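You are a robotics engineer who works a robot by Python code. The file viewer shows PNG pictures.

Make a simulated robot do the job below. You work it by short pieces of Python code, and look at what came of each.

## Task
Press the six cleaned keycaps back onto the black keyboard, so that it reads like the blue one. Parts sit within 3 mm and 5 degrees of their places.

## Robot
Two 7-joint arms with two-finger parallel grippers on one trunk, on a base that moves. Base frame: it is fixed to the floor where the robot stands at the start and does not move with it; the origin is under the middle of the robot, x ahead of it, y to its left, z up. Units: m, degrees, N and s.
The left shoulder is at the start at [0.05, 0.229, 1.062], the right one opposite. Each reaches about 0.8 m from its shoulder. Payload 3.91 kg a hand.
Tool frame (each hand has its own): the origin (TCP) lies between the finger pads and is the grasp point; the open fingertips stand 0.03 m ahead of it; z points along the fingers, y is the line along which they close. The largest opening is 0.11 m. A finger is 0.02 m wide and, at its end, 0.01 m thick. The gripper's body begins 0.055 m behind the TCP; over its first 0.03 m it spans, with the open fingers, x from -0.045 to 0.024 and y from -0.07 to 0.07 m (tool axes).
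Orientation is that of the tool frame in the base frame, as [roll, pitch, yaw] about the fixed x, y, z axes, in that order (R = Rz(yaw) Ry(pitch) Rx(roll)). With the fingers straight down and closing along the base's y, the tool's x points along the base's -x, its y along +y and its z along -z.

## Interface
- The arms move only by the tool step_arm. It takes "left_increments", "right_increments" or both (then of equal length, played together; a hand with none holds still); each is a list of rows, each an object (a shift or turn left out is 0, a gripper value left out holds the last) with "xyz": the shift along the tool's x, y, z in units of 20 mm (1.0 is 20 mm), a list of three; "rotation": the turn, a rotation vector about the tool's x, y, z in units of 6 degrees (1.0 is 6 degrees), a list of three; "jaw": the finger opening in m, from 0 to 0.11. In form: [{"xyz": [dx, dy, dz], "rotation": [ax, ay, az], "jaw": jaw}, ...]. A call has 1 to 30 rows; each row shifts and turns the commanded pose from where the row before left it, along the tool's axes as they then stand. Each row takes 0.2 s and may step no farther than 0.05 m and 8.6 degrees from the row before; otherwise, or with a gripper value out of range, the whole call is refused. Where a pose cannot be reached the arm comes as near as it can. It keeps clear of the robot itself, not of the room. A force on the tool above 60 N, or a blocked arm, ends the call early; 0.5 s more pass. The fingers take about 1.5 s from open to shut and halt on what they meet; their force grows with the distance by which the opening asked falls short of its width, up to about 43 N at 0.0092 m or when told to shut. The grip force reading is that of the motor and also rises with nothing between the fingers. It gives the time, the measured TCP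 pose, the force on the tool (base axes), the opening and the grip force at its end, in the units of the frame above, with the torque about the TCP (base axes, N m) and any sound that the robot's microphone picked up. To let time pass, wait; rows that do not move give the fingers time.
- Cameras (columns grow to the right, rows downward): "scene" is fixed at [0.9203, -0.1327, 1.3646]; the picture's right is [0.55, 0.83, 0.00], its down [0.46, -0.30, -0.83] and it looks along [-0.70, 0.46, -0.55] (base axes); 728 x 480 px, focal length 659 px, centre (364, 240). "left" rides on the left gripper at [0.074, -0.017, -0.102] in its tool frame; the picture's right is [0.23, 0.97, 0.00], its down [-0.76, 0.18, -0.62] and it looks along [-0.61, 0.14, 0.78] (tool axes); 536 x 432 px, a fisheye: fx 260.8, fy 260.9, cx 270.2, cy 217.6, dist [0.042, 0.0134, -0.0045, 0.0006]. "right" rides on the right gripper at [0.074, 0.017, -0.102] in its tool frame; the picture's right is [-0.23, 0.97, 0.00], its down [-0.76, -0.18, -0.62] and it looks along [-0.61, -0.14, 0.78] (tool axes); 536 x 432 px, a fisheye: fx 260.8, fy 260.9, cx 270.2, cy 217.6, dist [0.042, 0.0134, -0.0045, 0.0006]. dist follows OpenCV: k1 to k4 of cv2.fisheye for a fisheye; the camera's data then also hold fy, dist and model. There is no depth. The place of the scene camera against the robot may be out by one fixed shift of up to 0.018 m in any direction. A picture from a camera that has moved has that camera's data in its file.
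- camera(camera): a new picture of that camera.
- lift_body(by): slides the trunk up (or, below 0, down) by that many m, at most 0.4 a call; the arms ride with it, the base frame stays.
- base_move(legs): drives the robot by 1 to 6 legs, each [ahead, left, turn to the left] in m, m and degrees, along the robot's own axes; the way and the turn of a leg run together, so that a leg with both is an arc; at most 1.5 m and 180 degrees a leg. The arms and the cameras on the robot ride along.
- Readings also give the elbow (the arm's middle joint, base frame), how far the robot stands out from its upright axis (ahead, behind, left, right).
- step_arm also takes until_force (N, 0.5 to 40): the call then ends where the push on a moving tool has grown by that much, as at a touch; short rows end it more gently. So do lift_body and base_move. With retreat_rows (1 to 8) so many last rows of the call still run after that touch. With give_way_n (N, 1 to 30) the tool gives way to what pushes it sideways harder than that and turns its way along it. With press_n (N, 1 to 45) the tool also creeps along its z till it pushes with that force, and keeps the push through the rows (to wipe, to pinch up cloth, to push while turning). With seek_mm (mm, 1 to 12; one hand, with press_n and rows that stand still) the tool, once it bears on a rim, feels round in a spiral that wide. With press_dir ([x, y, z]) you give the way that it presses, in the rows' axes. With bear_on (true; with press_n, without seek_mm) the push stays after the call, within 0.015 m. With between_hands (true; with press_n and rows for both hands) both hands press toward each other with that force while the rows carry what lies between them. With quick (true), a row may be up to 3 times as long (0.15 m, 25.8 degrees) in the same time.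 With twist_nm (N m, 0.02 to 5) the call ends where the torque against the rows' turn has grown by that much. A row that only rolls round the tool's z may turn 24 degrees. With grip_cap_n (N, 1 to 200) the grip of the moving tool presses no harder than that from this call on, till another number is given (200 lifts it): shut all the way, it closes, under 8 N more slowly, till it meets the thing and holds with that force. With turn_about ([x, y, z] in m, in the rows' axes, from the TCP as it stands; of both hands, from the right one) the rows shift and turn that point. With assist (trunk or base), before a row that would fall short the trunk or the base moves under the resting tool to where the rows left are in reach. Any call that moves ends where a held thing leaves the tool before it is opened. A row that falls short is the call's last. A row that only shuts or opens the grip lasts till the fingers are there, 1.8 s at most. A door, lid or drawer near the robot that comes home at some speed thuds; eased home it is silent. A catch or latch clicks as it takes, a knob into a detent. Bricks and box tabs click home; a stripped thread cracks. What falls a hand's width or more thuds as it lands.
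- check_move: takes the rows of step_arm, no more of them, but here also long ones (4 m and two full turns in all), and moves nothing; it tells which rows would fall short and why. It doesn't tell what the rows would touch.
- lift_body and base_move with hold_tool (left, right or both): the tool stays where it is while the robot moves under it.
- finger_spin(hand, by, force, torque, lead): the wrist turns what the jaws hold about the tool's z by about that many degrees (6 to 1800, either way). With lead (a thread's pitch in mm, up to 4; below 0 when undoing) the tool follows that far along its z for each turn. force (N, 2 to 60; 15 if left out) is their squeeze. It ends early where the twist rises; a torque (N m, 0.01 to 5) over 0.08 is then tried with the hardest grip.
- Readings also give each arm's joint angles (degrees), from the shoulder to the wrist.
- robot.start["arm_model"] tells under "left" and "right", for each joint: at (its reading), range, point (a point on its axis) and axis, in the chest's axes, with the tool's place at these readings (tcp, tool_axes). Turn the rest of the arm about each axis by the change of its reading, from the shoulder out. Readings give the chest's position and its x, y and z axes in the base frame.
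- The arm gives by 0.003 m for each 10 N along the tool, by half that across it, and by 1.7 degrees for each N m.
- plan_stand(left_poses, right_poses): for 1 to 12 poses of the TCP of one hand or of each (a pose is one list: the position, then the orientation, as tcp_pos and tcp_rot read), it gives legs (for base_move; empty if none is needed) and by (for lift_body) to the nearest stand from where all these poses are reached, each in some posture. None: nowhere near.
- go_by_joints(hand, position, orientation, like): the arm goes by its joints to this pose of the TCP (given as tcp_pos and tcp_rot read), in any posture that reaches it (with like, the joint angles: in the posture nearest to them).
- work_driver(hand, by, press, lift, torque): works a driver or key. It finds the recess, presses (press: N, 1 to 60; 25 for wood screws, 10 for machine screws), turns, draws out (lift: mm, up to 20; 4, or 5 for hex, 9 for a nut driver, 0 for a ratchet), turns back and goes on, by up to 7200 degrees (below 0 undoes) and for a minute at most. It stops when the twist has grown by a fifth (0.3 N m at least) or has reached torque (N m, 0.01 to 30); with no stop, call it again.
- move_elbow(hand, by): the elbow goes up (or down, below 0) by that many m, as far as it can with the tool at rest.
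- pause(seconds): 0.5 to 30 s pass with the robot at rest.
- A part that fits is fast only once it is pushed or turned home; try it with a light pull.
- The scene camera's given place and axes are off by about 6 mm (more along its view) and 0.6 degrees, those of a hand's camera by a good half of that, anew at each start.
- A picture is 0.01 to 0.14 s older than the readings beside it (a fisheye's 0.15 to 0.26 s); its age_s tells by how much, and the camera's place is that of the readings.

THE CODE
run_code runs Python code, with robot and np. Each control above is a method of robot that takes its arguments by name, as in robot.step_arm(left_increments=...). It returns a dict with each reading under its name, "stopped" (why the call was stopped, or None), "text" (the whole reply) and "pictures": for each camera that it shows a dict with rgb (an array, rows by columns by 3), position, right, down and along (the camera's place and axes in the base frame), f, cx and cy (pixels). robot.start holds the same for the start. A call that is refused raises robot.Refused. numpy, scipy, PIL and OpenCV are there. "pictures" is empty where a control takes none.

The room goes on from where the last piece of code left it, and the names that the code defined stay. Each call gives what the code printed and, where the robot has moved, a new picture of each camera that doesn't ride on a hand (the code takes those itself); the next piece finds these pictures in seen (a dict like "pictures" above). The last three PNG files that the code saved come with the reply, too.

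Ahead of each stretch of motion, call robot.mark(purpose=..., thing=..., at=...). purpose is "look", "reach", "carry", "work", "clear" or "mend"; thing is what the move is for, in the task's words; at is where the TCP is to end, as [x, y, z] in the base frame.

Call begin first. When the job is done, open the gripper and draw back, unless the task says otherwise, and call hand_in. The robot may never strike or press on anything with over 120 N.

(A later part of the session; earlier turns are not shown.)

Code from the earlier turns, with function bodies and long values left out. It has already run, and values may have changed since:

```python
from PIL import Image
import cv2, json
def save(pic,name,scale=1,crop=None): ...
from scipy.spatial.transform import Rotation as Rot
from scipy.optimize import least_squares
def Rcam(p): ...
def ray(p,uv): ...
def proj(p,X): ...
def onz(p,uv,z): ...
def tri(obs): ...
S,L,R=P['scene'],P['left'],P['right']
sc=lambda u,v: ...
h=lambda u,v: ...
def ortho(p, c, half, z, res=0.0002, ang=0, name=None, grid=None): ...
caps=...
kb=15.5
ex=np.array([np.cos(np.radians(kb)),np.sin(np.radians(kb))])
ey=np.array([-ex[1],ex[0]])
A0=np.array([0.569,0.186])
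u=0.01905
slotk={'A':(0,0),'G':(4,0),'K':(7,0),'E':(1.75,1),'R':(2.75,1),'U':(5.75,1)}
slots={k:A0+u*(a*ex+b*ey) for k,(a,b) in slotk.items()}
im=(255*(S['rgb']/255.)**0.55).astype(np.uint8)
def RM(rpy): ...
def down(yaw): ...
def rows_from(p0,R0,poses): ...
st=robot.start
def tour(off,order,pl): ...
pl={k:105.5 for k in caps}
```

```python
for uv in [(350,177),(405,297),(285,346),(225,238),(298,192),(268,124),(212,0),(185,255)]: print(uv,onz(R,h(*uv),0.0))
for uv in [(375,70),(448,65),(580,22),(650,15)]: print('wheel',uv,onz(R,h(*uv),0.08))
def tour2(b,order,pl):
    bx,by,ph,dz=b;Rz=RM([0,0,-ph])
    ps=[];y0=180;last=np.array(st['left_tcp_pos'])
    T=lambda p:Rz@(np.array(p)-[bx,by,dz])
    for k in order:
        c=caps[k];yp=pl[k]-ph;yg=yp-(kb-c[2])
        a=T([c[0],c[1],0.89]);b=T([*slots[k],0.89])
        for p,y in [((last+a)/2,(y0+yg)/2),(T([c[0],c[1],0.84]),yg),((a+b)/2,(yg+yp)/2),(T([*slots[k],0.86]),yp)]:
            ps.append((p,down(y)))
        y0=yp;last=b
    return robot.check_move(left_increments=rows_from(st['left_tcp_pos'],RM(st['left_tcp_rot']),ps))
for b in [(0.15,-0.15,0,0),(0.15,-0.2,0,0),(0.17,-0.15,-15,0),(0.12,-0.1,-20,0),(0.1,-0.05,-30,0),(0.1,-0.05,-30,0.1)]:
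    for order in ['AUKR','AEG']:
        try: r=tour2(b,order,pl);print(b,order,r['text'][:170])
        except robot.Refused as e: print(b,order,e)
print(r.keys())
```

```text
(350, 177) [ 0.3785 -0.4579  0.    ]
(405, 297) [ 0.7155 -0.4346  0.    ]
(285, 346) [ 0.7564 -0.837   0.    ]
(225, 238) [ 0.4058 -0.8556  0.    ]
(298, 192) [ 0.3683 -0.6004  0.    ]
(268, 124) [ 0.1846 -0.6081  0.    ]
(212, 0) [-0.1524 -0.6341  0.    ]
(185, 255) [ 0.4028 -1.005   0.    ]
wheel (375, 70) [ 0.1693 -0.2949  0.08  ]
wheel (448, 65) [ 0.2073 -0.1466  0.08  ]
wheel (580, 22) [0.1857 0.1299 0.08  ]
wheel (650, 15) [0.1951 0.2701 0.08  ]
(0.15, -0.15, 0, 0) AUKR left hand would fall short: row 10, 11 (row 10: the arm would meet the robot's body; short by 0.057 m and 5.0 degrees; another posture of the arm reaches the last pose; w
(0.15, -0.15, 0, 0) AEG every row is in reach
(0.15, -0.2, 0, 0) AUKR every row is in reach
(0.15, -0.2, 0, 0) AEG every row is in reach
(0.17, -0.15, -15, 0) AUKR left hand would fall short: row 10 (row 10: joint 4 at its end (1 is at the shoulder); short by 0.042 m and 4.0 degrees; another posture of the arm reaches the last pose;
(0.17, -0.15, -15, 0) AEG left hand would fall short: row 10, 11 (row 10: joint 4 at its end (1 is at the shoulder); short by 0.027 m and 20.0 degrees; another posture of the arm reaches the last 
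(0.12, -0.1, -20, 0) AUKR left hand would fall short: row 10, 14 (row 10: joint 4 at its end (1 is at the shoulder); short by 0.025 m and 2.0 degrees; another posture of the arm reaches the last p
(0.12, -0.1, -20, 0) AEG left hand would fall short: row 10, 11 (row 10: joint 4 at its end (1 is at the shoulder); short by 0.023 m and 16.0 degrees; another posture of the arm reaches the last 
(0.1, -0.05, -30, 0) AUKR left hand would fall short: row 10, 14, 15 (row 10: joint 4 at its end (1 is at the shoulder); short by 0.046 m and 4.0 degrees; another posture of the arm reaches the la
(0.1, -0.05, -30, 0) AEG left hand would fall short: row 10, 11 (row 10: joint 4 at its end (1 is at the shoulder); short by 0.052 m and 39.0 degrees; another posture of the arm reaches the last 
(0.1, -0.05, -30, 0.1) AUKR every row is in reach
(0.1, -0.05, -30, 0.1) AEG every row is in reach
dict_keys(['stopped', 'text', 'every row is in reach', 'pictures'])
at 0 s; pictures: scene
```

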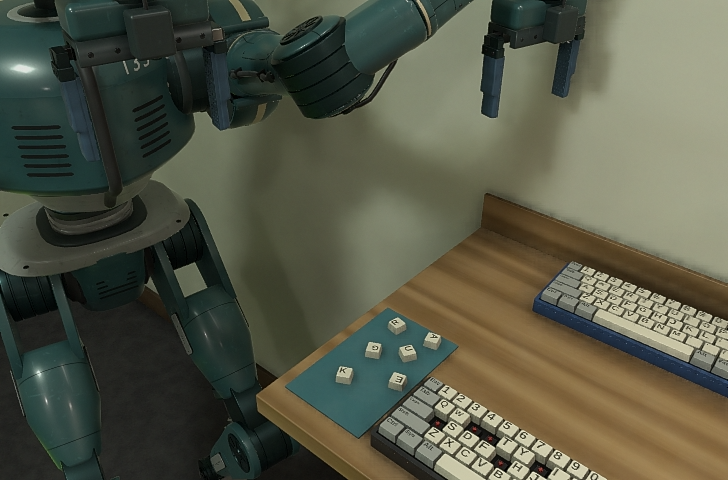

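```python
b=(0.135,-0.19,0,0)
ok=True
for order in ['AUKR','AEG','KRG']:
    r=tour2(b,order,pl);print(order,r['text'][:200]);ok&=r['text'].startswith('every')
views=[]
def snap(tag):
    r=robot.camera(camera='left');p=r['pictures']['left'];p['tag']=tag;p['state']={k:v for k,v in cur.items() if k not in('pictures','arm_model')}
    views.append(p);return p
L['tag']='start';L['state']={k:v for k,v in st.items() if k not in('pictures','arm_model')};views.append(L)
if ok:
    robot.mark(purpose='reach',thing='keycaps on the mat',at=[0.514,0.269,1.085])
    cur=robot.base_move(legs=[[0.135,-0.19,0]]);print(cur['text'])
    p=snap('ride');save(p,'l.png',2)
    R2=robot.camera(camera='right')['pictures']['right'];save(R2,'r.png',2)
```

```text
AUKR every row is in reach
AEG every row is in reach
KRG every row is in reach
time_s: 2.3
left_tcp_pos: [0.5159, 0.2736, 1.0839]
left_tcp_rot: [-180.0, 0.0, 180.0]
left_ft_force: [0.6, -0.4, 0.6]
left_torque: [-0.04, 0.0, 0.01]
left_grip_width: 0.1104
left_grasp_force: 0.1
left_joint angles: [103.8, -10.6, 66.6, 91.6, 74.2, 114.8, 92.7]
left_elbow: [0.4836, 0.0077, 1.1419]
right_tcp_pos: [0.4886, -0.1735, 1.1396]
right_tcp_rot: [-179.9, 0.0, 179.9]
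right_ft_force: [0.0, -0.2, -0.7]
right_torque: [-0.03, -0.04, 0.03]
right_grip_width: 0.1099
right_grasp_force: 0.1
right_joint angles: [113.9, 8.4, -67.4, 87.1, -65.2, 115.1, -90.9]
right_elbow: [0.4659, -0.4442, 1.193]
trunk travel left (down, up): [-0.282, 0.221]
robot x, y, heading: [0.1389, -0.1864, -0.2]
stands out: [0.424, 0.295, 0.529, 0.32]
chest position: [0.1365, -0.1849, 1.062]
chest axes: [[1.0, -0.0015, 0.0003], [0.0015, 1.0, -0.0005], [-0.0003, 0.0005, 1.0]]
at 2 s; pictures: scene, l.png, r.png
```

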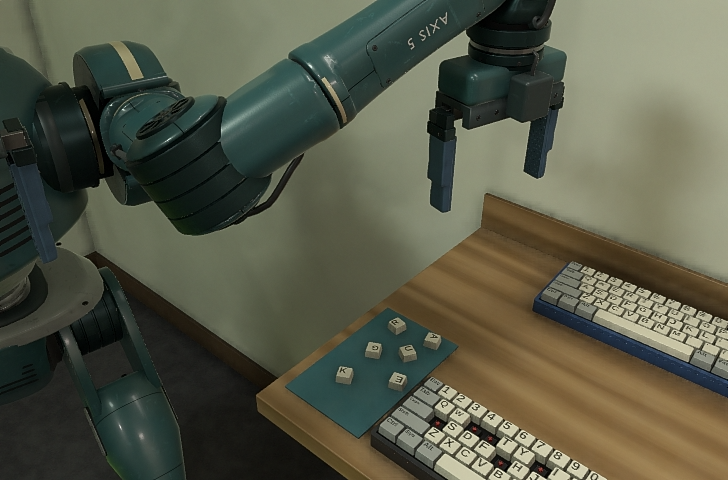

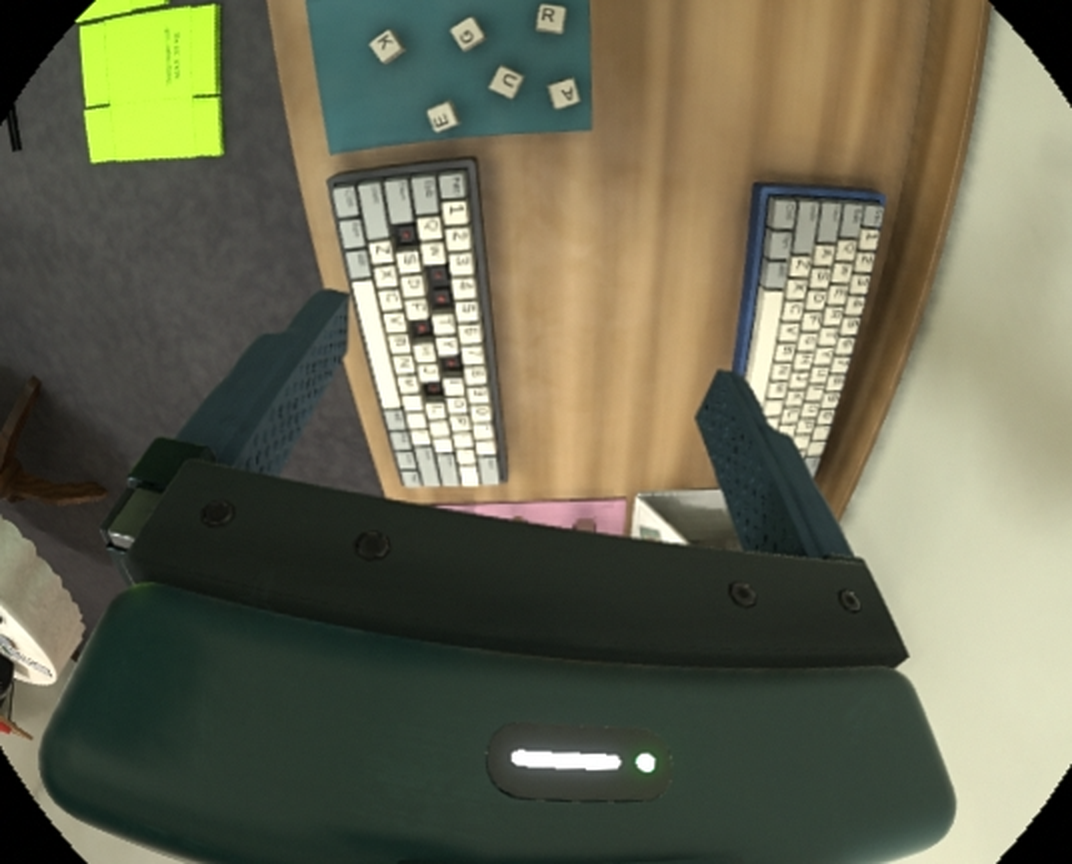

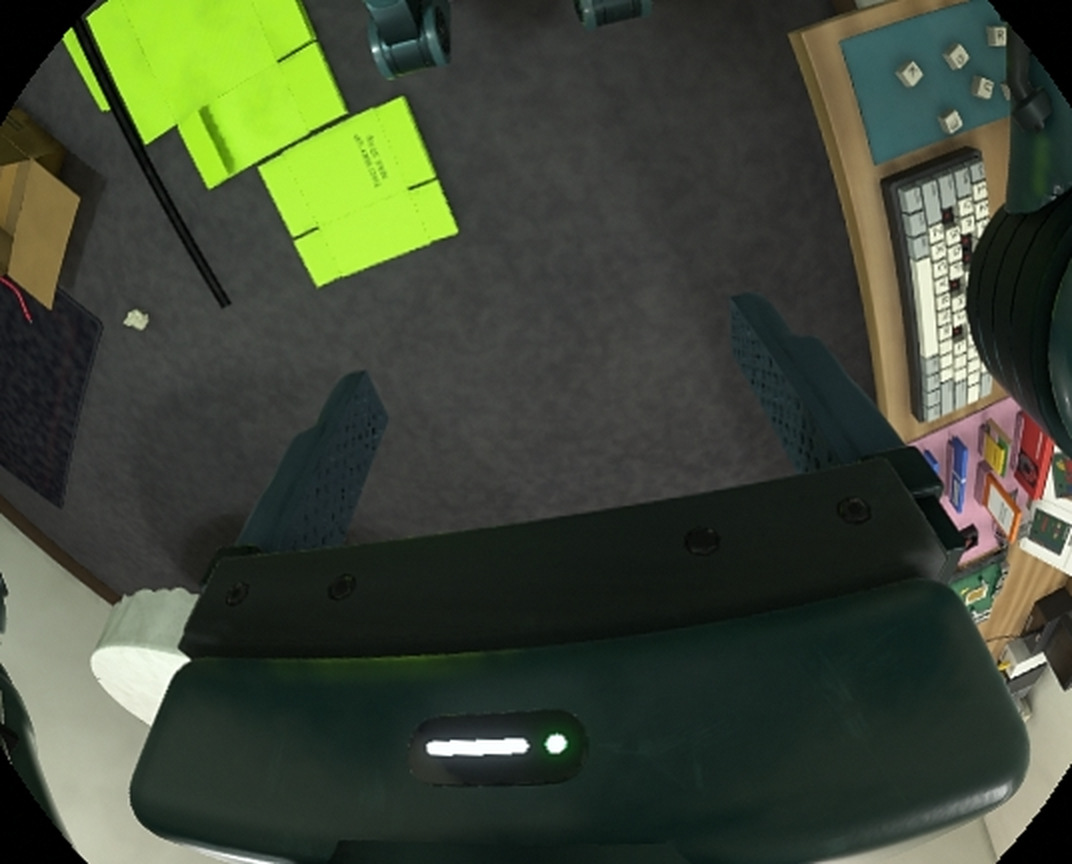

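```python
cmd={'p':np.array(cur['left_tcp_pos']),'yaw':180.0,'jaw':0.11}
def brief(r): 
    print({k:r.get(k) for k in ['stopped','time_s','left_tcp_pos','left_tcp_rot','left_ft_force','left_torque','left_grip_width','left_grasp_force','left_joint angles','left_elbow']})
    known=set(st.keys())
    ex_={k:v for k,v in r.items() if k not in known}
    if ex_: print('  extra',ex_)
def play(path,**kw):
    # path: list of (p,yaw,jaw or None)
    global cur
    rows=rows_from(cmd['p'],down(cmd['yaw']),[(q[0],down(q[1]),q[2]) for q in path])
    cur=robot.step_arm(left_increments=rows,**kw)
    cmd['p']=np.array(path[-1][0],float);cmd['yaw']=path[-1][1]
    for q in path:
        if q[2] is not None: cmd['jaw']=q[2]
    brief(cur);print('  cmd',cmd)
    return cur
def line(p,yaw,jaw=None,n=None,vmax=0.035,wmax=8.4):
    p=np.array(p,float);p0=cmd['p'];y0=cmd['yaw']
    if n is None: n=int(max(1,np.ceil(np.linalg.norm(p-p0)/vmax),np.ceil(abs(yaw-y0)/wmax)))
    return [(p0+(p-p0)*(i+1)/n,y0+(yaw-y0)*(i+1)/n,jaw) for i in range(n)]
for v in views:
    s=v['state'];Rt=RM(s['left_tcp_rot']);print(Rt.T@(v['position']-s['left_tcp_pos']),(Rt.T@Rcam(v)).T.ravel())
robot.mark(purpose='reach',thing='keycap A',at=[0.4505,0.2745,0.84])
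play(line([0.485,0.272,0.95],105,0.028))
print(cur['pictures'].keys())
p=snap('mid');save(p,'l1.png',2)
play(line([0.4505,0.2745,0.868],32,0.028))
p=snap('overA');save(p,'l2.png',2)
for v in views:
    s=v['state'];Rt=RM(s['left_tcp_rot']);print(Rt.T@(v['position']-s['left_tcp_pos']),(Rt.T@Rcam(v)).T.ravel())
```

```text
[ 0.074  -0.0185 -0.1022] [ 0.2265  0.974  -0.0007 -0.7615  0.1766 -0.6237 -0.6073  0.1418  0.7816]
[ 0.0721 -0.0173 -0.1028] [ 0.2264  0.974  -0.0003 -0.7618  0.1769 -0.6232 -0.607   0.1413  0.782 ]
{'stopped': None, 'time_s': 4.5, 'left_tcp_pos': [0.485, 0.2701, 0.9494], 'left_tcp_rot': [-179.8, 0.2, 104.6], 'left_ft_force': [0.4, -0.6, -0.4], 'left_torque': [0.01, 0.01, 0.03], 'left_grip_width': 0.0278, 'left_grasp_force': 0.1, 'left_joint angles': [106.8, -17.1, 92.2, 109.8, 73.8, 87.4, 12.7], 'left_elbow': [0.4779, -0.0273, 1.1502]}
  extra {"left joints allow a turn about the tool's z of": [240.0, -160.0]}
  cmd {'p': array([0.485, 0.272, 0.95 ]), 'yaw': 105.0, 'jaw': 0.028}
dict_keys([])
{'stopped': None, 'time_s': 6.8, 'left_tcp_pos': [0.4507, 0.2747, 0.8669], 'left_tcp_rot': [-179.9, 0.1, 31.7], 'left_ft_force': [-0.1, -0.8, -0.8], 'left_torque': [0.0, 0.01, -0.01], 'left_grip_width': 0.0278, 'left_grasp_force': 0.1, 'left_joint angles': [106.3, -13.9, 105.3, 117.6, 80.6, 73.0, -68.2], 'left_elbow': [0.4833, -0.0145, 1.1424]}
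  extra {"left joints allow a turn about the tool's z of": [180.0, -240.0]}
  cmd {'p': array([0.4505, 0.2745, 0.868 ]), 'yaw': 32.0, 'jaw': 0.028}
[ 0.074  -0.0185 -0.1022] [ 0.2265  0.974  -0.0007 -0.7615  0.1766 -0.6237 -0.6073  0.1418  0.7816]
[ 0.0721 -0.0173 -0.1028] [ 0.2264  0.974  -0.0003 -0.7618  0.1769 -0.6232 -0.607   0.1413  0.782 ]
[ 0.0735 -0.0181 -0.1015] [ 0.2295  0.9734 -0.0021 -0.7618  0.1783 -0.6228 -0.6058  0.1446  0.7823]
[ 0.073  -0.016  -0.1033] [ 0.2269  0.9738  0.0001 -0.7623  0.1778 -0.6223 -0.606   0.141   0.7827]
at 7 s; pictures: scene, l1.png, l2.png
```

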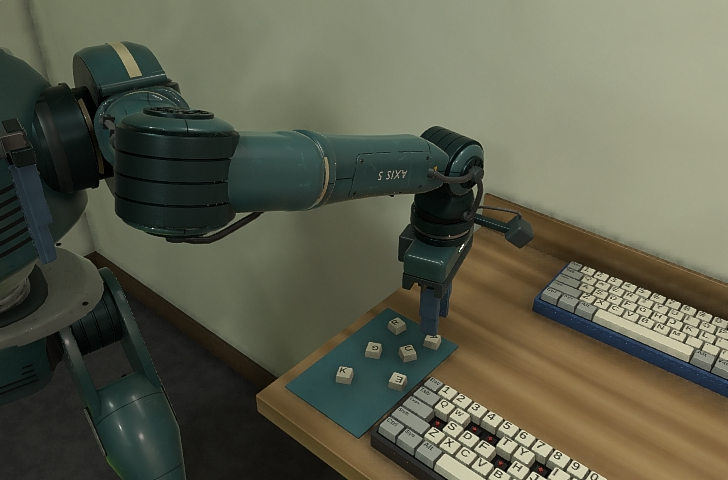

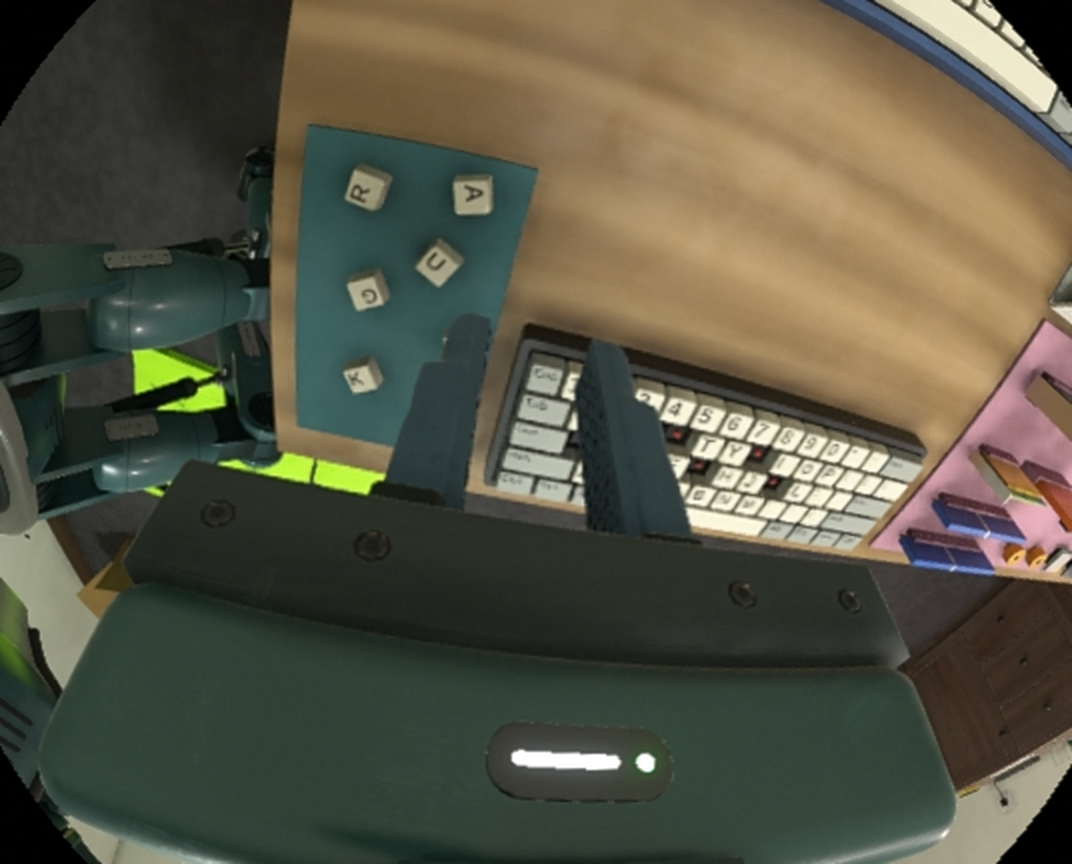

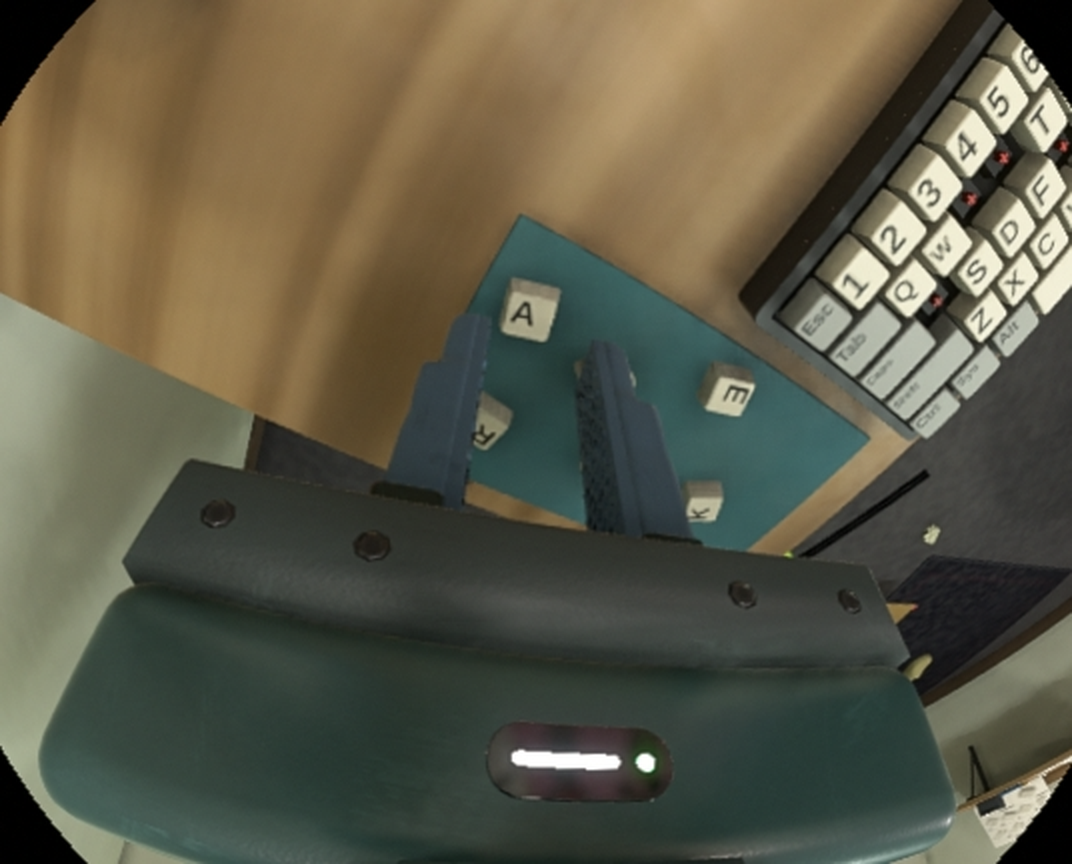

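```python
ims=[ortho(v,(0.445,0.215),0.075,0.8135,res=0.00025) for v in views]
Image.fromarray(np.vstack([np.hstack(ims[:2]),np.hstack(ims[2:4])])).save('a.png')
ims=[ortho(v,(0.665,0.213),(0.16,0.055),0.832,res=0.00025,ang=15.5) for v in views[1:]]
Image.fromarray(np.vstack(ims)).save('b.png')
save(views[-1],'c.png',8,(200,120,340,230))
for v in views: print(v['position'],v['state']['left_tcp_pos'])
r=robot.camera(camera='left');print(r['text'],r['pictures']['left']['position'], np.abs(r['pictures']['left']['rgb'].astype(int)-views[-1]['rgb']).mean())
```

```text
[0.3049 0.4405 1.1872] [0.3789, 0.4591, 1.085]
[0.4438 0.2563 1.1867] [0.5159, 0.2736, 1.0839]
[0.4492 0.3371 1.0507] [0.485, 0.2701, 0.9494]
[0.5046 0.3266 0.9701] [0.4507, 0.2747, 0.8669]
taken [0.5046 0.3266 0.9701] 7.231799624562373
at 7 s; pictures: a.png, b.png, c.png
```

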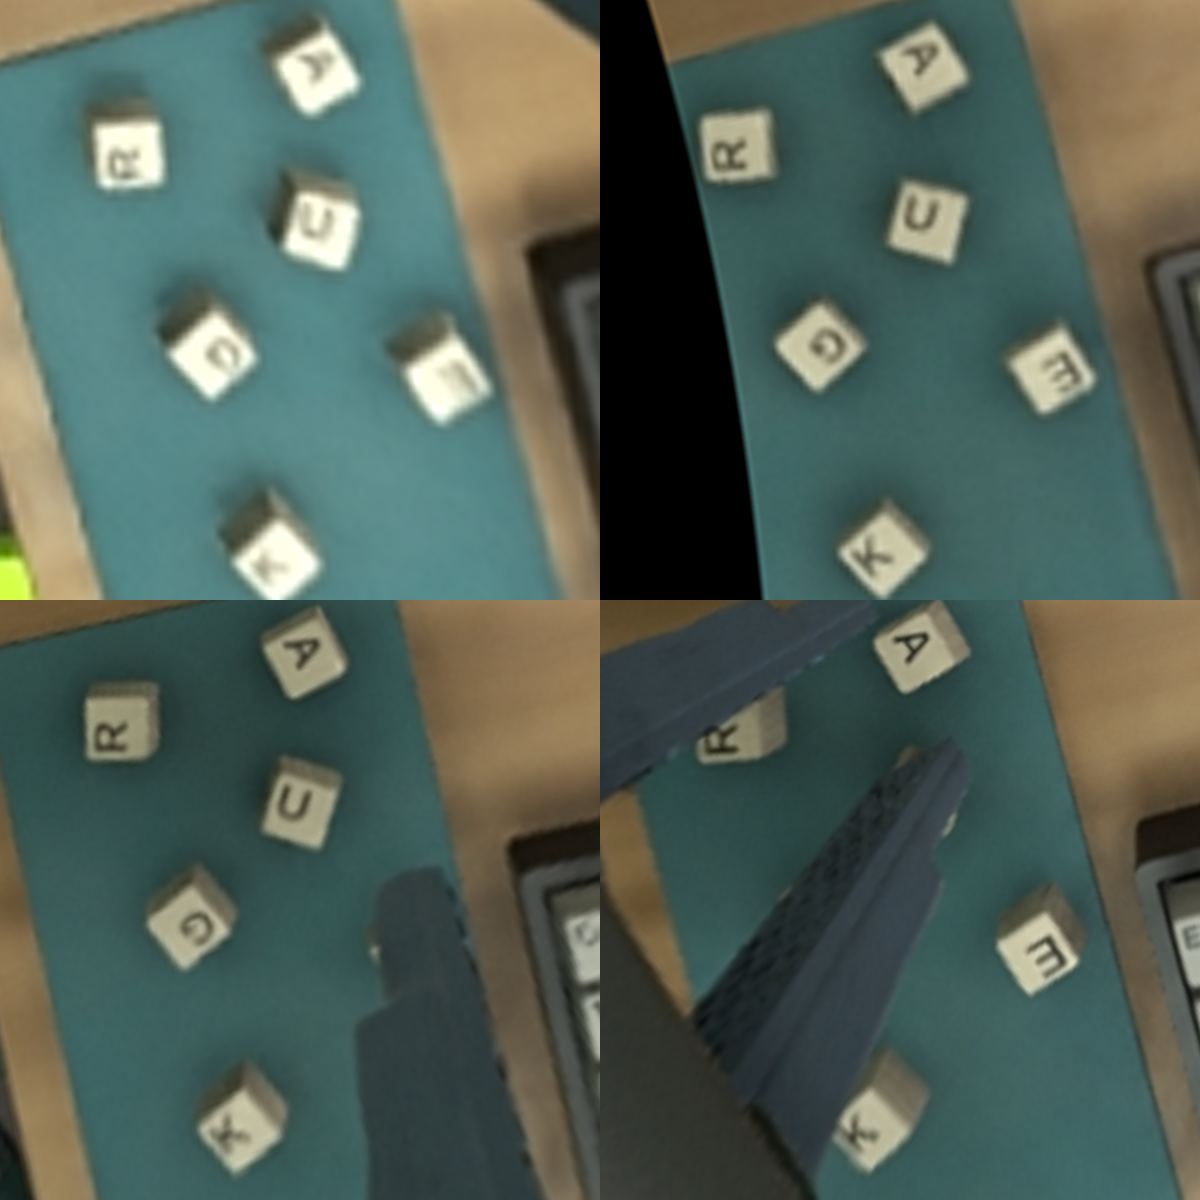

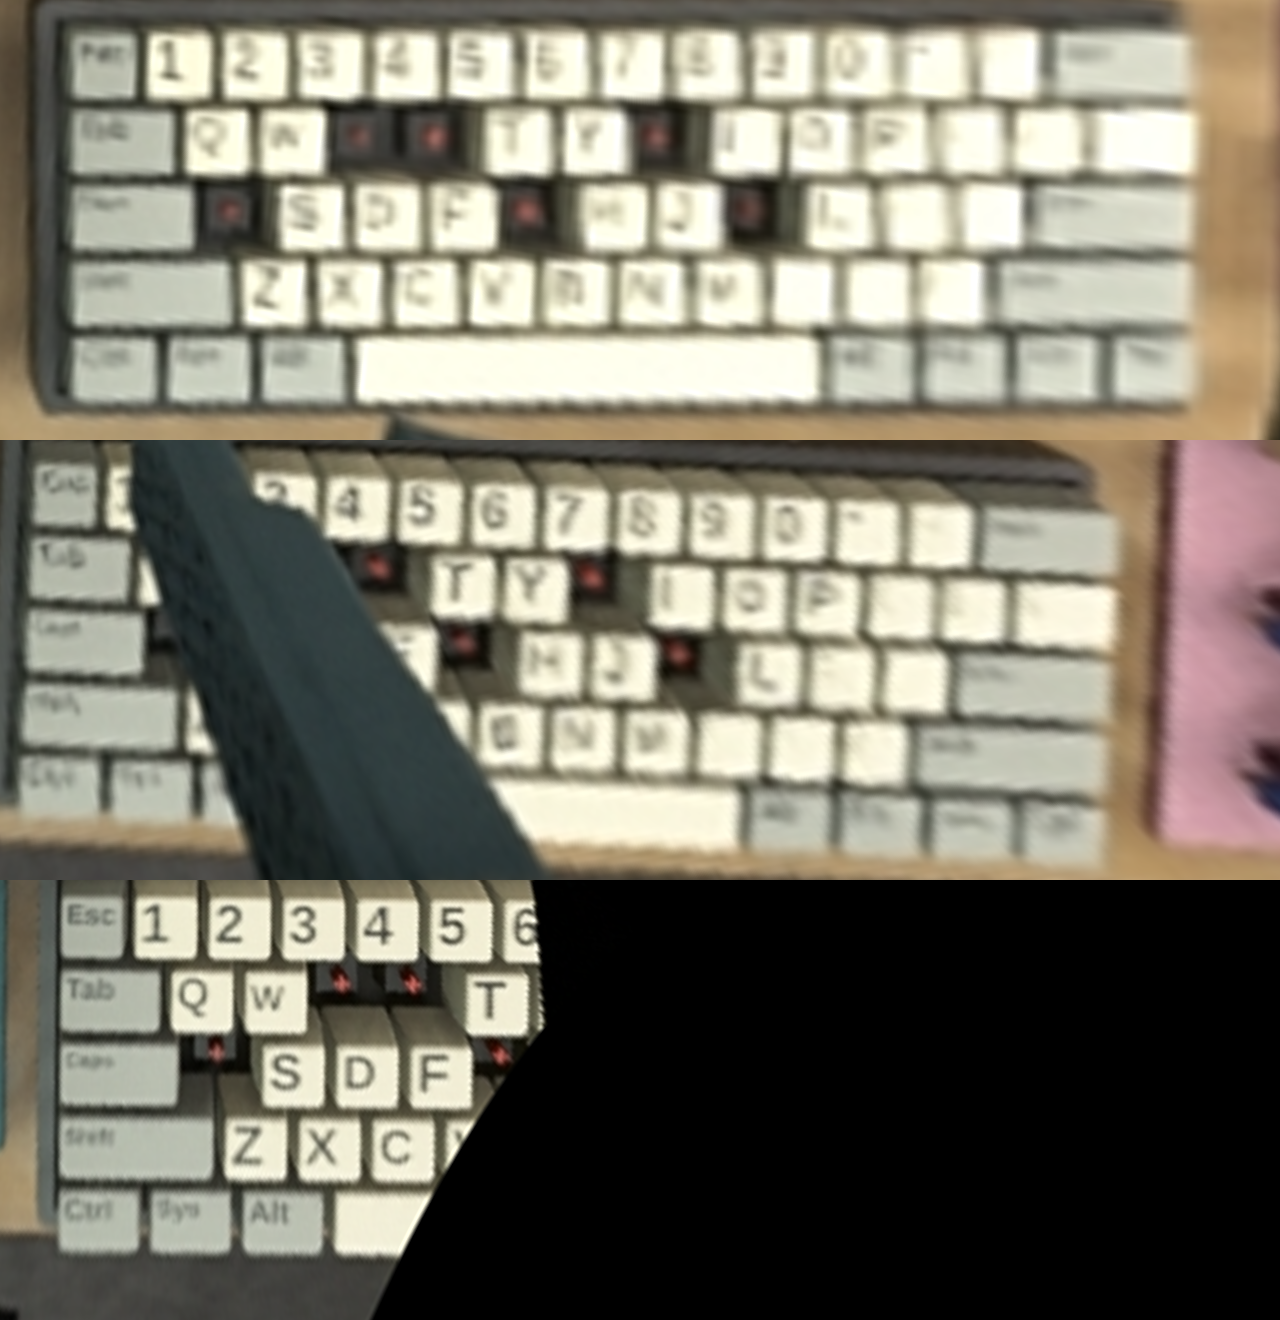

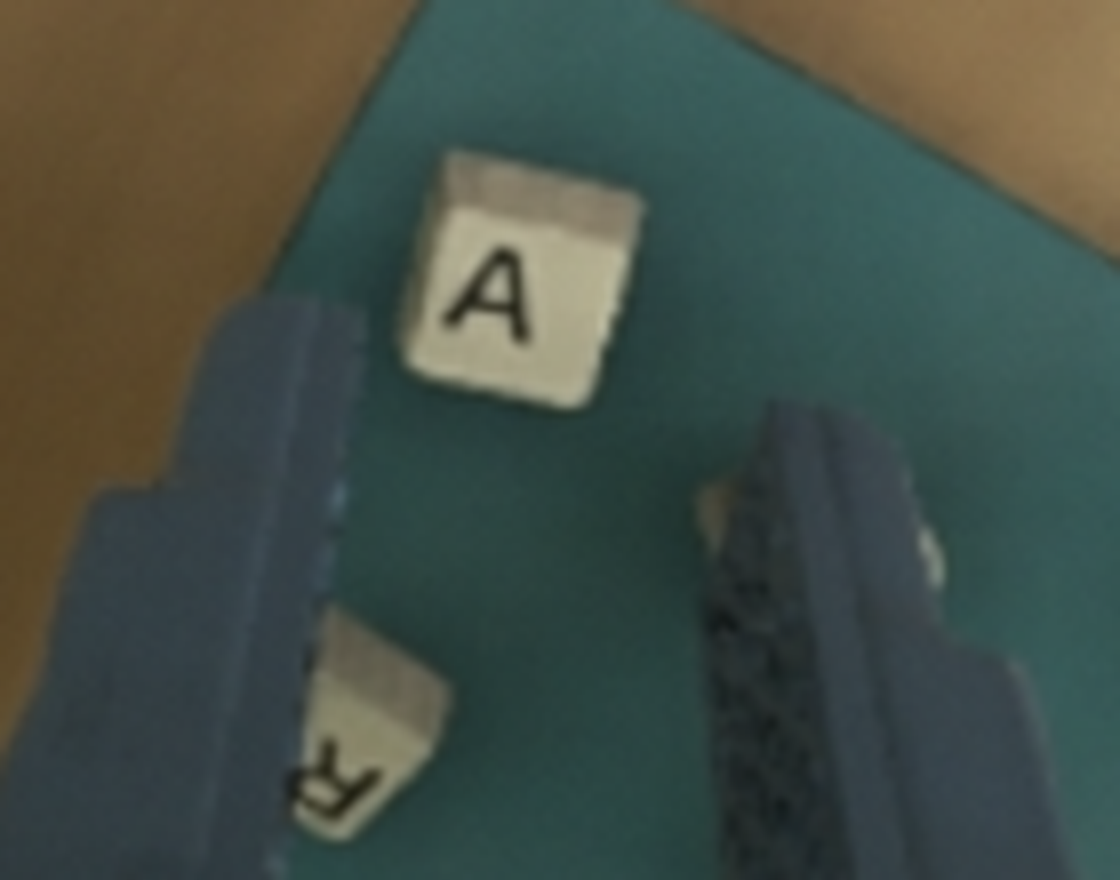

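```python
import time
def grab(c,n=3):
    ps=[robot.camera(camera=c)['pictures'][c] for _ in range(n)]
    p=dict(ps[-1]);p['rgb']=np.mean([q['rgb'] for q in ps],0).round().astype(np.uint8)
    p['diff']=[float(np.abs(q['rgb'].astype(int)-ps[-1]['rgb']).mean().round(2)) for q in ps[:-1]]
    return p
def snap(tag,wait=0.35):
    time.sleep(wait)
    p=grab('left');p['tag']=tag;p['state']={k:v for k,v in cur.items() if k not in('pictures','arm_model')};p['cmd']={k:np.copy(v) for k,v in cmd.items()}
    views.append(p);return p
old=views[2:];del views[2:]
p=snap('overA');print(p['diff'],p['position'])
from PIL import ImageDraw
def zoom(pic,box,s,lines=(),pts=(),gamma=1.0,name=None):
    a=(255*(pic['rgb']/255.)**gamma).astype(np.uint8)
    im=Image.fromarray(a).crop(box);im=im.resize((im.width*s,im.height*s),Image.BICUBIC);d=ImageDraw.Draw(im)
    f=lambda uv:((uv[0]-box[0]+.5)*s-.5,(uv[1]-box[1]+.5)*s-.5)
    for l in lines: d.line([f(q) for q in l],fill=(255,0,0),width=1)
    for q in pts:
        x,y=f(q);d.ellipse([x-2,y-2,x+2,y+2],fill=(0,255,0))
    if name: im.save(name)
    return np.array(im)
Rn=Rot.from_matrix(np.array([[0.2272,0.9738,0],[-0.7618,0.1776,-0.623],[-0.6066,0.1415,0.7822]]).T).as_matrix();tn=np.array([0.0738,-0.0172,-0.1022])
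def withpose(p,pos,Rc):
    q=dict(p);q['position']=np.array(pos);q['right'],q['down'],q['along']=Rc.T;return q
def fing_lines(pt,w):
    ls=[]
    for sgn in(-1,1):
        y=sgn*w/2
        ls.append(proj(pt,[[0.01,y,z] for z in np.linspace(-0.03,0.03,7)]+[[0.01,y+sgn*0.01,0.03],[0.01,y+sgn*0.01,0.01]]))
        ls.append(proj(pt,[[0.01,y,0.03]]+[[-0.01,y,z] for z in np.linspace(0.03,-0.03,7)]))
    return ls
pt=withpose(p,tn,Rn)
zoom(p,(200,130,340,270),8,fing_lines(pt,0.0278),gamma=0.6,name='a.png')
a=zoom(views[1],(110,130,190,250),8,fing_lines(pt,0.1104),gamma=0.6);b=zoom(views[0],(335,170,415,290),8,fing_lines(pt,0.1104),gamma=0.6)
a=zoom(views[0],(110,130,190,250),8,fing_lines(pt,0.1104),gamma=0.6)
Image.fromarray(np.hstack([a,b])).save('b.png')
S2=grab('scene');zoom(S2,(395,280,475,370),10,gamma=0.6,name='c.png');
```

```text
[7.06, 9.87] [0.5046 0.3266 0.9701]
at 7 s; pictures: a.png, b.png, c.png
```

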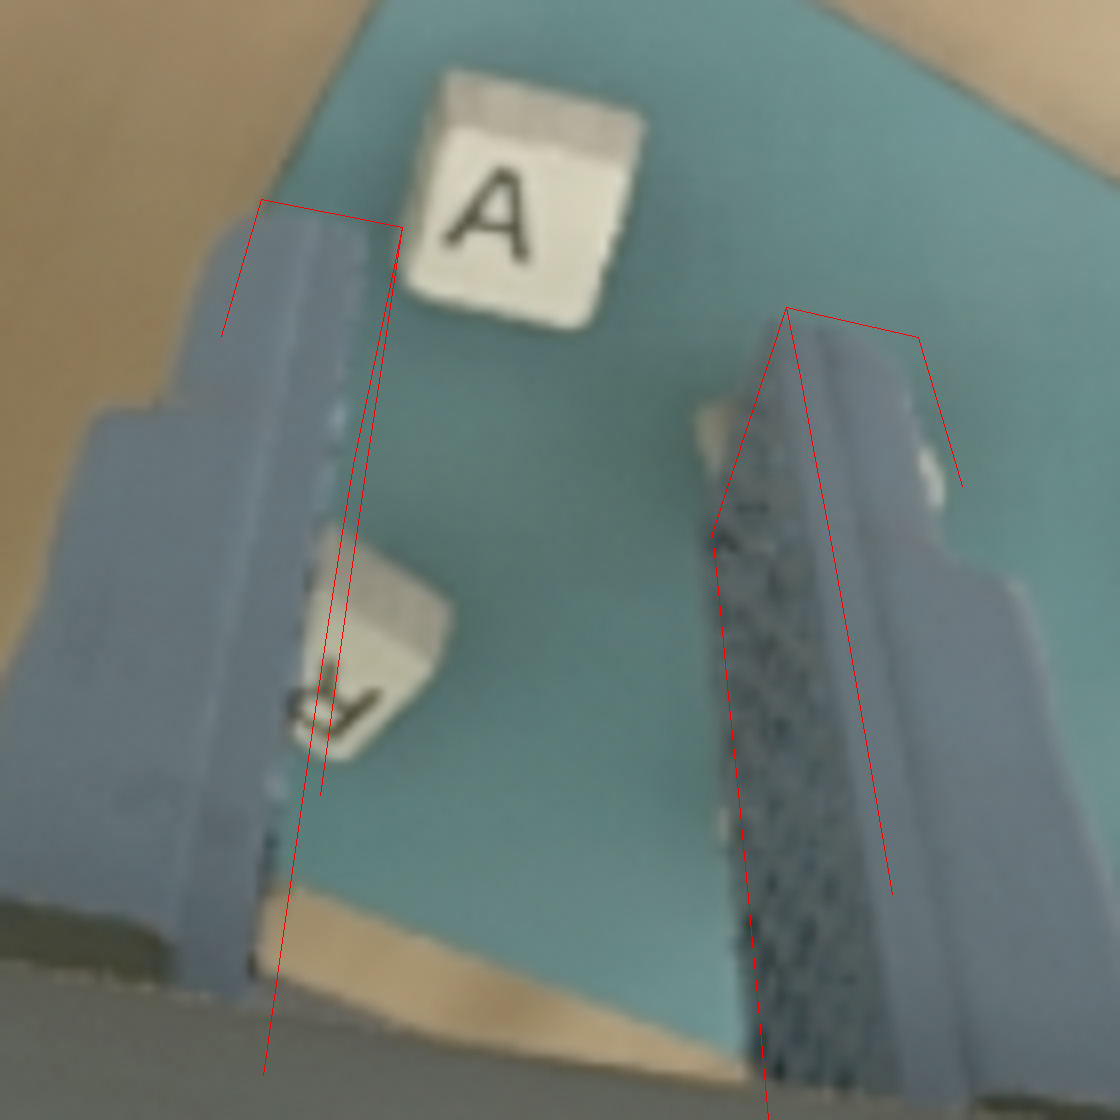

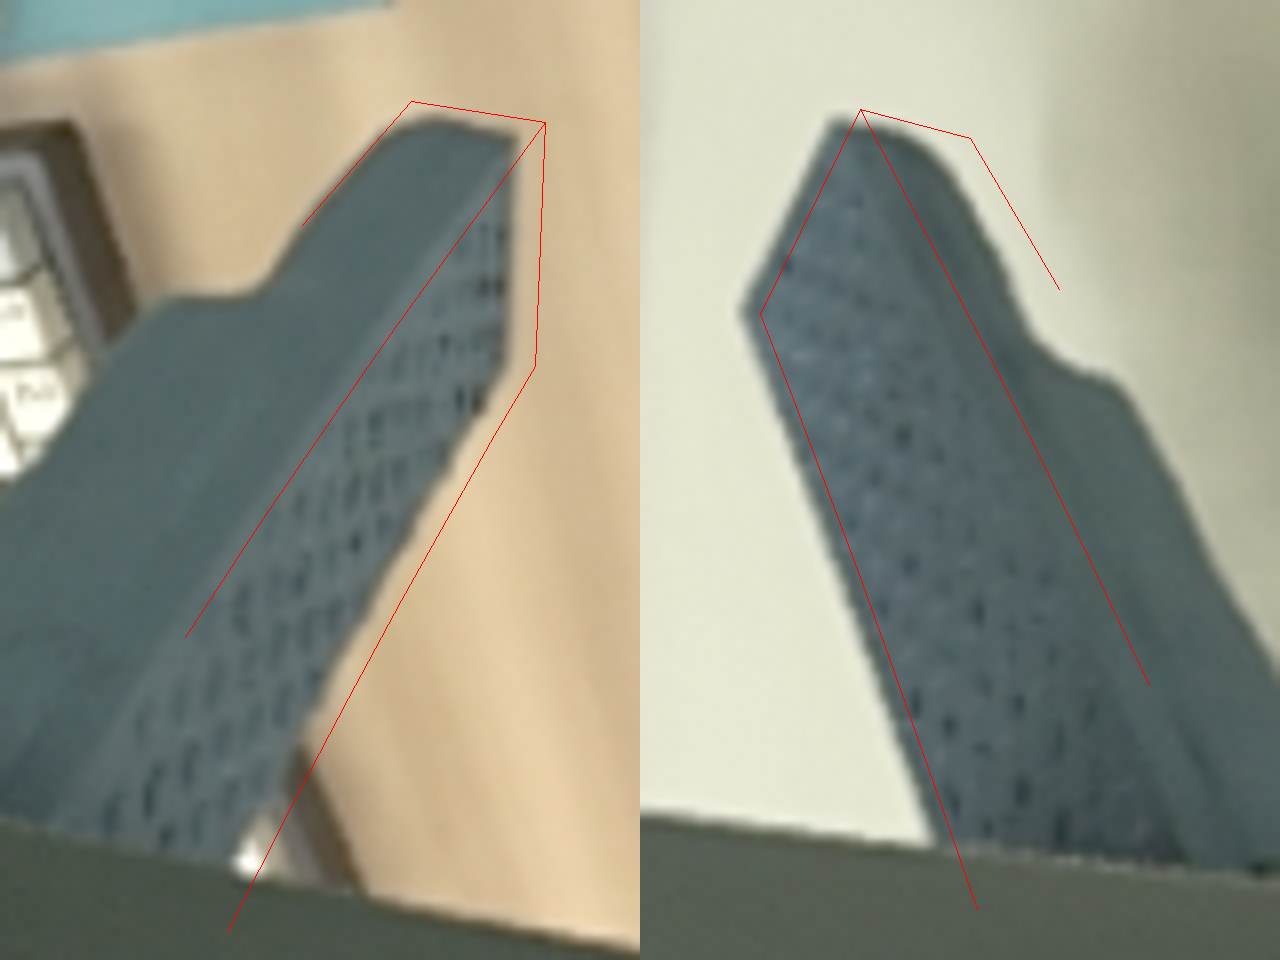

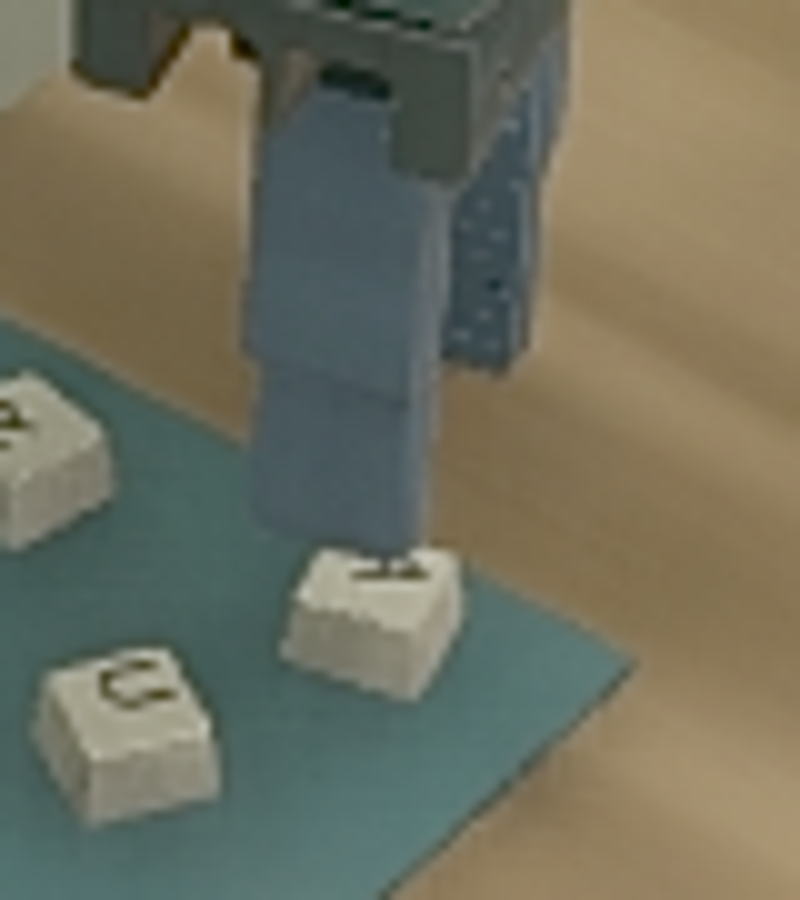

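```python
from scipy.ndimage import map_coordinates, gaussian_filter1d
def edge_find(pic,a,b,out,r=2.0,mode='bright',n=7,sub=0.125):
    # a,b: 3D ends; out: 3D outward dir. returns uv, strength, inside level
    ts=np.linspace(0,1,n)[:,None];X=a+(b-a)*ts;uv=proj(pic,X)
    t=uv[-1]-uv[0];ln=np.linalg.norm(t)
    if ln<1e-6: return None
    t/=ln;nn=np.array([-t[1],t[0]]);m=(a+b)/2;um=proj(pic,m)
    if nn@(proj(pic,m+out*1e-3)-um)<0: nn=-nn
    s=np.arange(-r-1,r+1.01,sub);G=uv[:,None,:]+s[None,:,None]*nn
    H,W=pic['rgb'].shape[:2]
    if G.min()<2 or G[...,0].max()>W-3 or G[...,1].max()>H-3: return None
    if pic.get('model')=='fisheye' and np.hypot(um[0]-pic['cx'],um[1]-pic['cy'])>295: return None
    pr=np.stack([map_coordinates(pic['rgb'][...,c],[G[...,1],G[...,0]],order=1,output=float).mean(0) for c in range(3)],-1)
    g=gaussian_filter1d(pr,0.5/sub,axis=0,order=1)/sub
    sg={'bright':-g.mean(1),'dark':g.mean(1),'any':np.linalg.norm(g,axis=1)/1.73}[mode]
    ok=np.abs(s)<=r;i=np.argmax(np.where(ok,sg,-1e9))
    if abs(s[i])>=r-1e-6: return None
    d=0.5*(sg[i-1]-sg[i+1])/(sg[i-1]-2*sg[i]+sg[i+1]-1e-12)
    return um+nn*(s[i]+d*sub),sg[i],pr[max(0,i-int(1.2/sub))]
def edge_res(pic,X,T,uv):
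    p0=proj(pic,X);t=proj(pic,X+T*1e-3)-p0;t/=np.linalg.norm(t,axis=-1,keepdims=True);d=uv-p0
    return t[...,0]*d[...,1]-t[...,1]*d[...,0]
# keyboard layout, units of pitch, origin at A's centre
rowsW=[[1]*13+[2],[1.5]+[1]*12+[1.5],[1.75]+[1]*11+[2.25],[2.25]+[1]*10+[2.75],[1.25]*3+[6.25]+[1.25]*4]
keys=[]
for j,ws in enumerate(rowsW):
    x=-2.25
    for w in ws: keys.append((x+w/2,2-j,w));x+=w
missing=set(slotk.keys())
def hand_mask(w,held=False):
    m=np.zeros((432,536),np.uint8);pt=withpose(L,MT,MR)
    cv2.fillPoly(m,[np.array([(0,300),(50,250),(90,222),(180,238),(300,258),(440,270),(470,330),(536,330),(536,432),(0,432)],np.int32)],1)
    for sg in(-1,1):
        for z0,z1,th in[(0.0,0.031,0.0115),(-0.06,0.008,0.017)]:
            X=np.array([[x,sg*(w/2+y),z] for x in(-0.011,0.011) for y in(-0.0005,th) for z in np.linspace(z0,z1,5)])
            cv2.fillConvexPoly(m,cv2.convexHull(proj(pt,X).round().astype(np.int32)),1)
    if held:
        X=np.array([[x,y,z] for x in(-0.0105,0.0105) for y in(-0.0095,0.0095) for z in(0.025,0.038)])
        cv2.fillConvexPoly(m,cv2.convexHull(proj(pt,X).round().astype(np.int32)),1)
    return cv2.dilate(m,np.ones((7,7),np.uint8))
MT,MR=tn.copy(),Rn.copy()
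def kb_frame(K): return np.array(K[:3]),RM([K[4],K[5],K[3]])
TOP=0.0152
def kb_obs(pic,K,r=2.0,mask=None,miss=None,maxd=9):
    miss=missing if miss is None else miss
    o,Rk=kb_frame(K);out=[];ms=[slotk[k] for k in miss]
    for cx,cy,w in keys:
        if (cx,cy) in ms: continue
        if np.linalg.norm(o+Rk@np.array([cx*u,cy*u,0])-pic['position'])>maxd: continue
        for nx,ny in[(1,0),(-1,0),(0,1),(0,-1)]:
            nv=np.array([nx,ny,0.]);tv=np.array([-ny,nx,0.])
            c=np.array([cx+nx*(w-1)/2,cy,0]);m=c*u+nv*TOP/2
            a=o+Rk@(m-tv*0.0045);b=o+Rk@(m+tv*0.0045)
            if (a-pic['position'])@pic['along']<0.02: continue
            if mask is not None:
                q=proj(pic,[a,(a+b)/2,b]).round().astype(int)
                if (q<0).any() or (q[:,0]>535).any() or (q[:,1]>431).any() or mask[q[:,1],q[:,0]].any(): continue
            e=edge_find(pic,a,b,Rk@nv,r)
            if e is None or e[1]<5: continue
            out.append(np.r_[c,nv,tv,e[0],e[1]])
    return np.array(out)
def kb_res(pic,K,ob,top=None,pitch=None,bias=0):
    o,Rk=kb_frame(K);X=o+(ob[:,0:3]*(pitch or u)+ob[:,3:6]*(top or TOP)/2)@Rk.T
    return edge_res(pic,X,ob[:,6:9]@Rk.T,ob[:,9:11])-bias
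def kb_fit(pic,K0,mask=None,rs=(3,2,1.5),miss=None,maxd=9,tiltw=1):
    K=np.array(K0,float);bi=0
    for r in rs:
        ob=kb_obs(pic,K,r,mask,miss,maxd)
        f=lambda x:np.r_[kb_res(pic,x[:6],ob,bias=x[6]),x[4:6]*tiltw]
        s=least_squares(f,np.r_[K,bi],loss='cauchy',f_scale=0.4,x_scale=[1e-3]*3+[.2]*3+[.2]);K=s.x[:6];bi=s.x[6]
    return K,ob,dict(n=len(ob),mad=round(float(np.median(np.abs(s.fun))),3),bias=round(bi,2))
def kb_lines(pic,K):
    o,Rk=kb_frame(K);ls=[]
    for cx,cy,w in keys:
        hx=(w-1)*u/2+TOP/2;hy=TOP/2
        X=np.array([[cx*u+a*hx,cy*u+b*hy,0] for a,b in[(-1,-1),(0,-1),(1,-1),(1,1),(0,1),(-1,1),(-1,-1)]])@Rk.T+o
        ls.append(proj(pic,X))
    return ls
def from_ortho(U,V,c=(0.665,0.213),half=(0.16,0.055),res=0.00025): return np.array(c)+ex*(U*res-half[0])+ey*(half[1]-V*res)
k1=np.r_[from_ortho(238,217),0.832,15.5,0,0];k2=np.r_[from_ortho(217,1075-880),0.832,15.5,0,0]
K1,o1,i1=kb_fit(views[1],k1,hand_mask(0.11));print(K1,i1)
K2,o2,i2=kb_fit(views[2],k2,hand_mask(0.028));print(K2,i2)
ks=np.r_[0.47+413*0.00025,0.32-531*0.00025,0.835,15.5,0,0]
Ks,os_,is_=kb_fit(S2,ks,rs=(4,3,2,1.5));print(Ks,is_)
zoom(views[1],(155,70,265,250),7,kb_lines(views[1],K1),name='a.png')
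zoom(views[2],(360,0,536,225),6,kb_lines(views[2],K2),name='b.png')
zoom(S2,(365,370,615,480),6,kb_lines(S2,Ks),name='c.png');
```

```text
[ 0.5683  0.1862  0.8299 15.5497 -0.463   0.1548] {'n': 214, 'mad': 0.113, 'bias': np.float64(0.17)}
[ 0.564   0.1864  0.8275 14.9545  0.2411  0.0066] {'n': 78, 'mad': 0.069, 'bias': np.float64(0.43)}
[ 0.5692  0.191   0.8285 15.6508  0.1563  0.0915] {'n': 113, 'mad': 0.045, 'bias': np.float64(0.39)}
at 7 s; pictures: a.png, b.png, c.png
```

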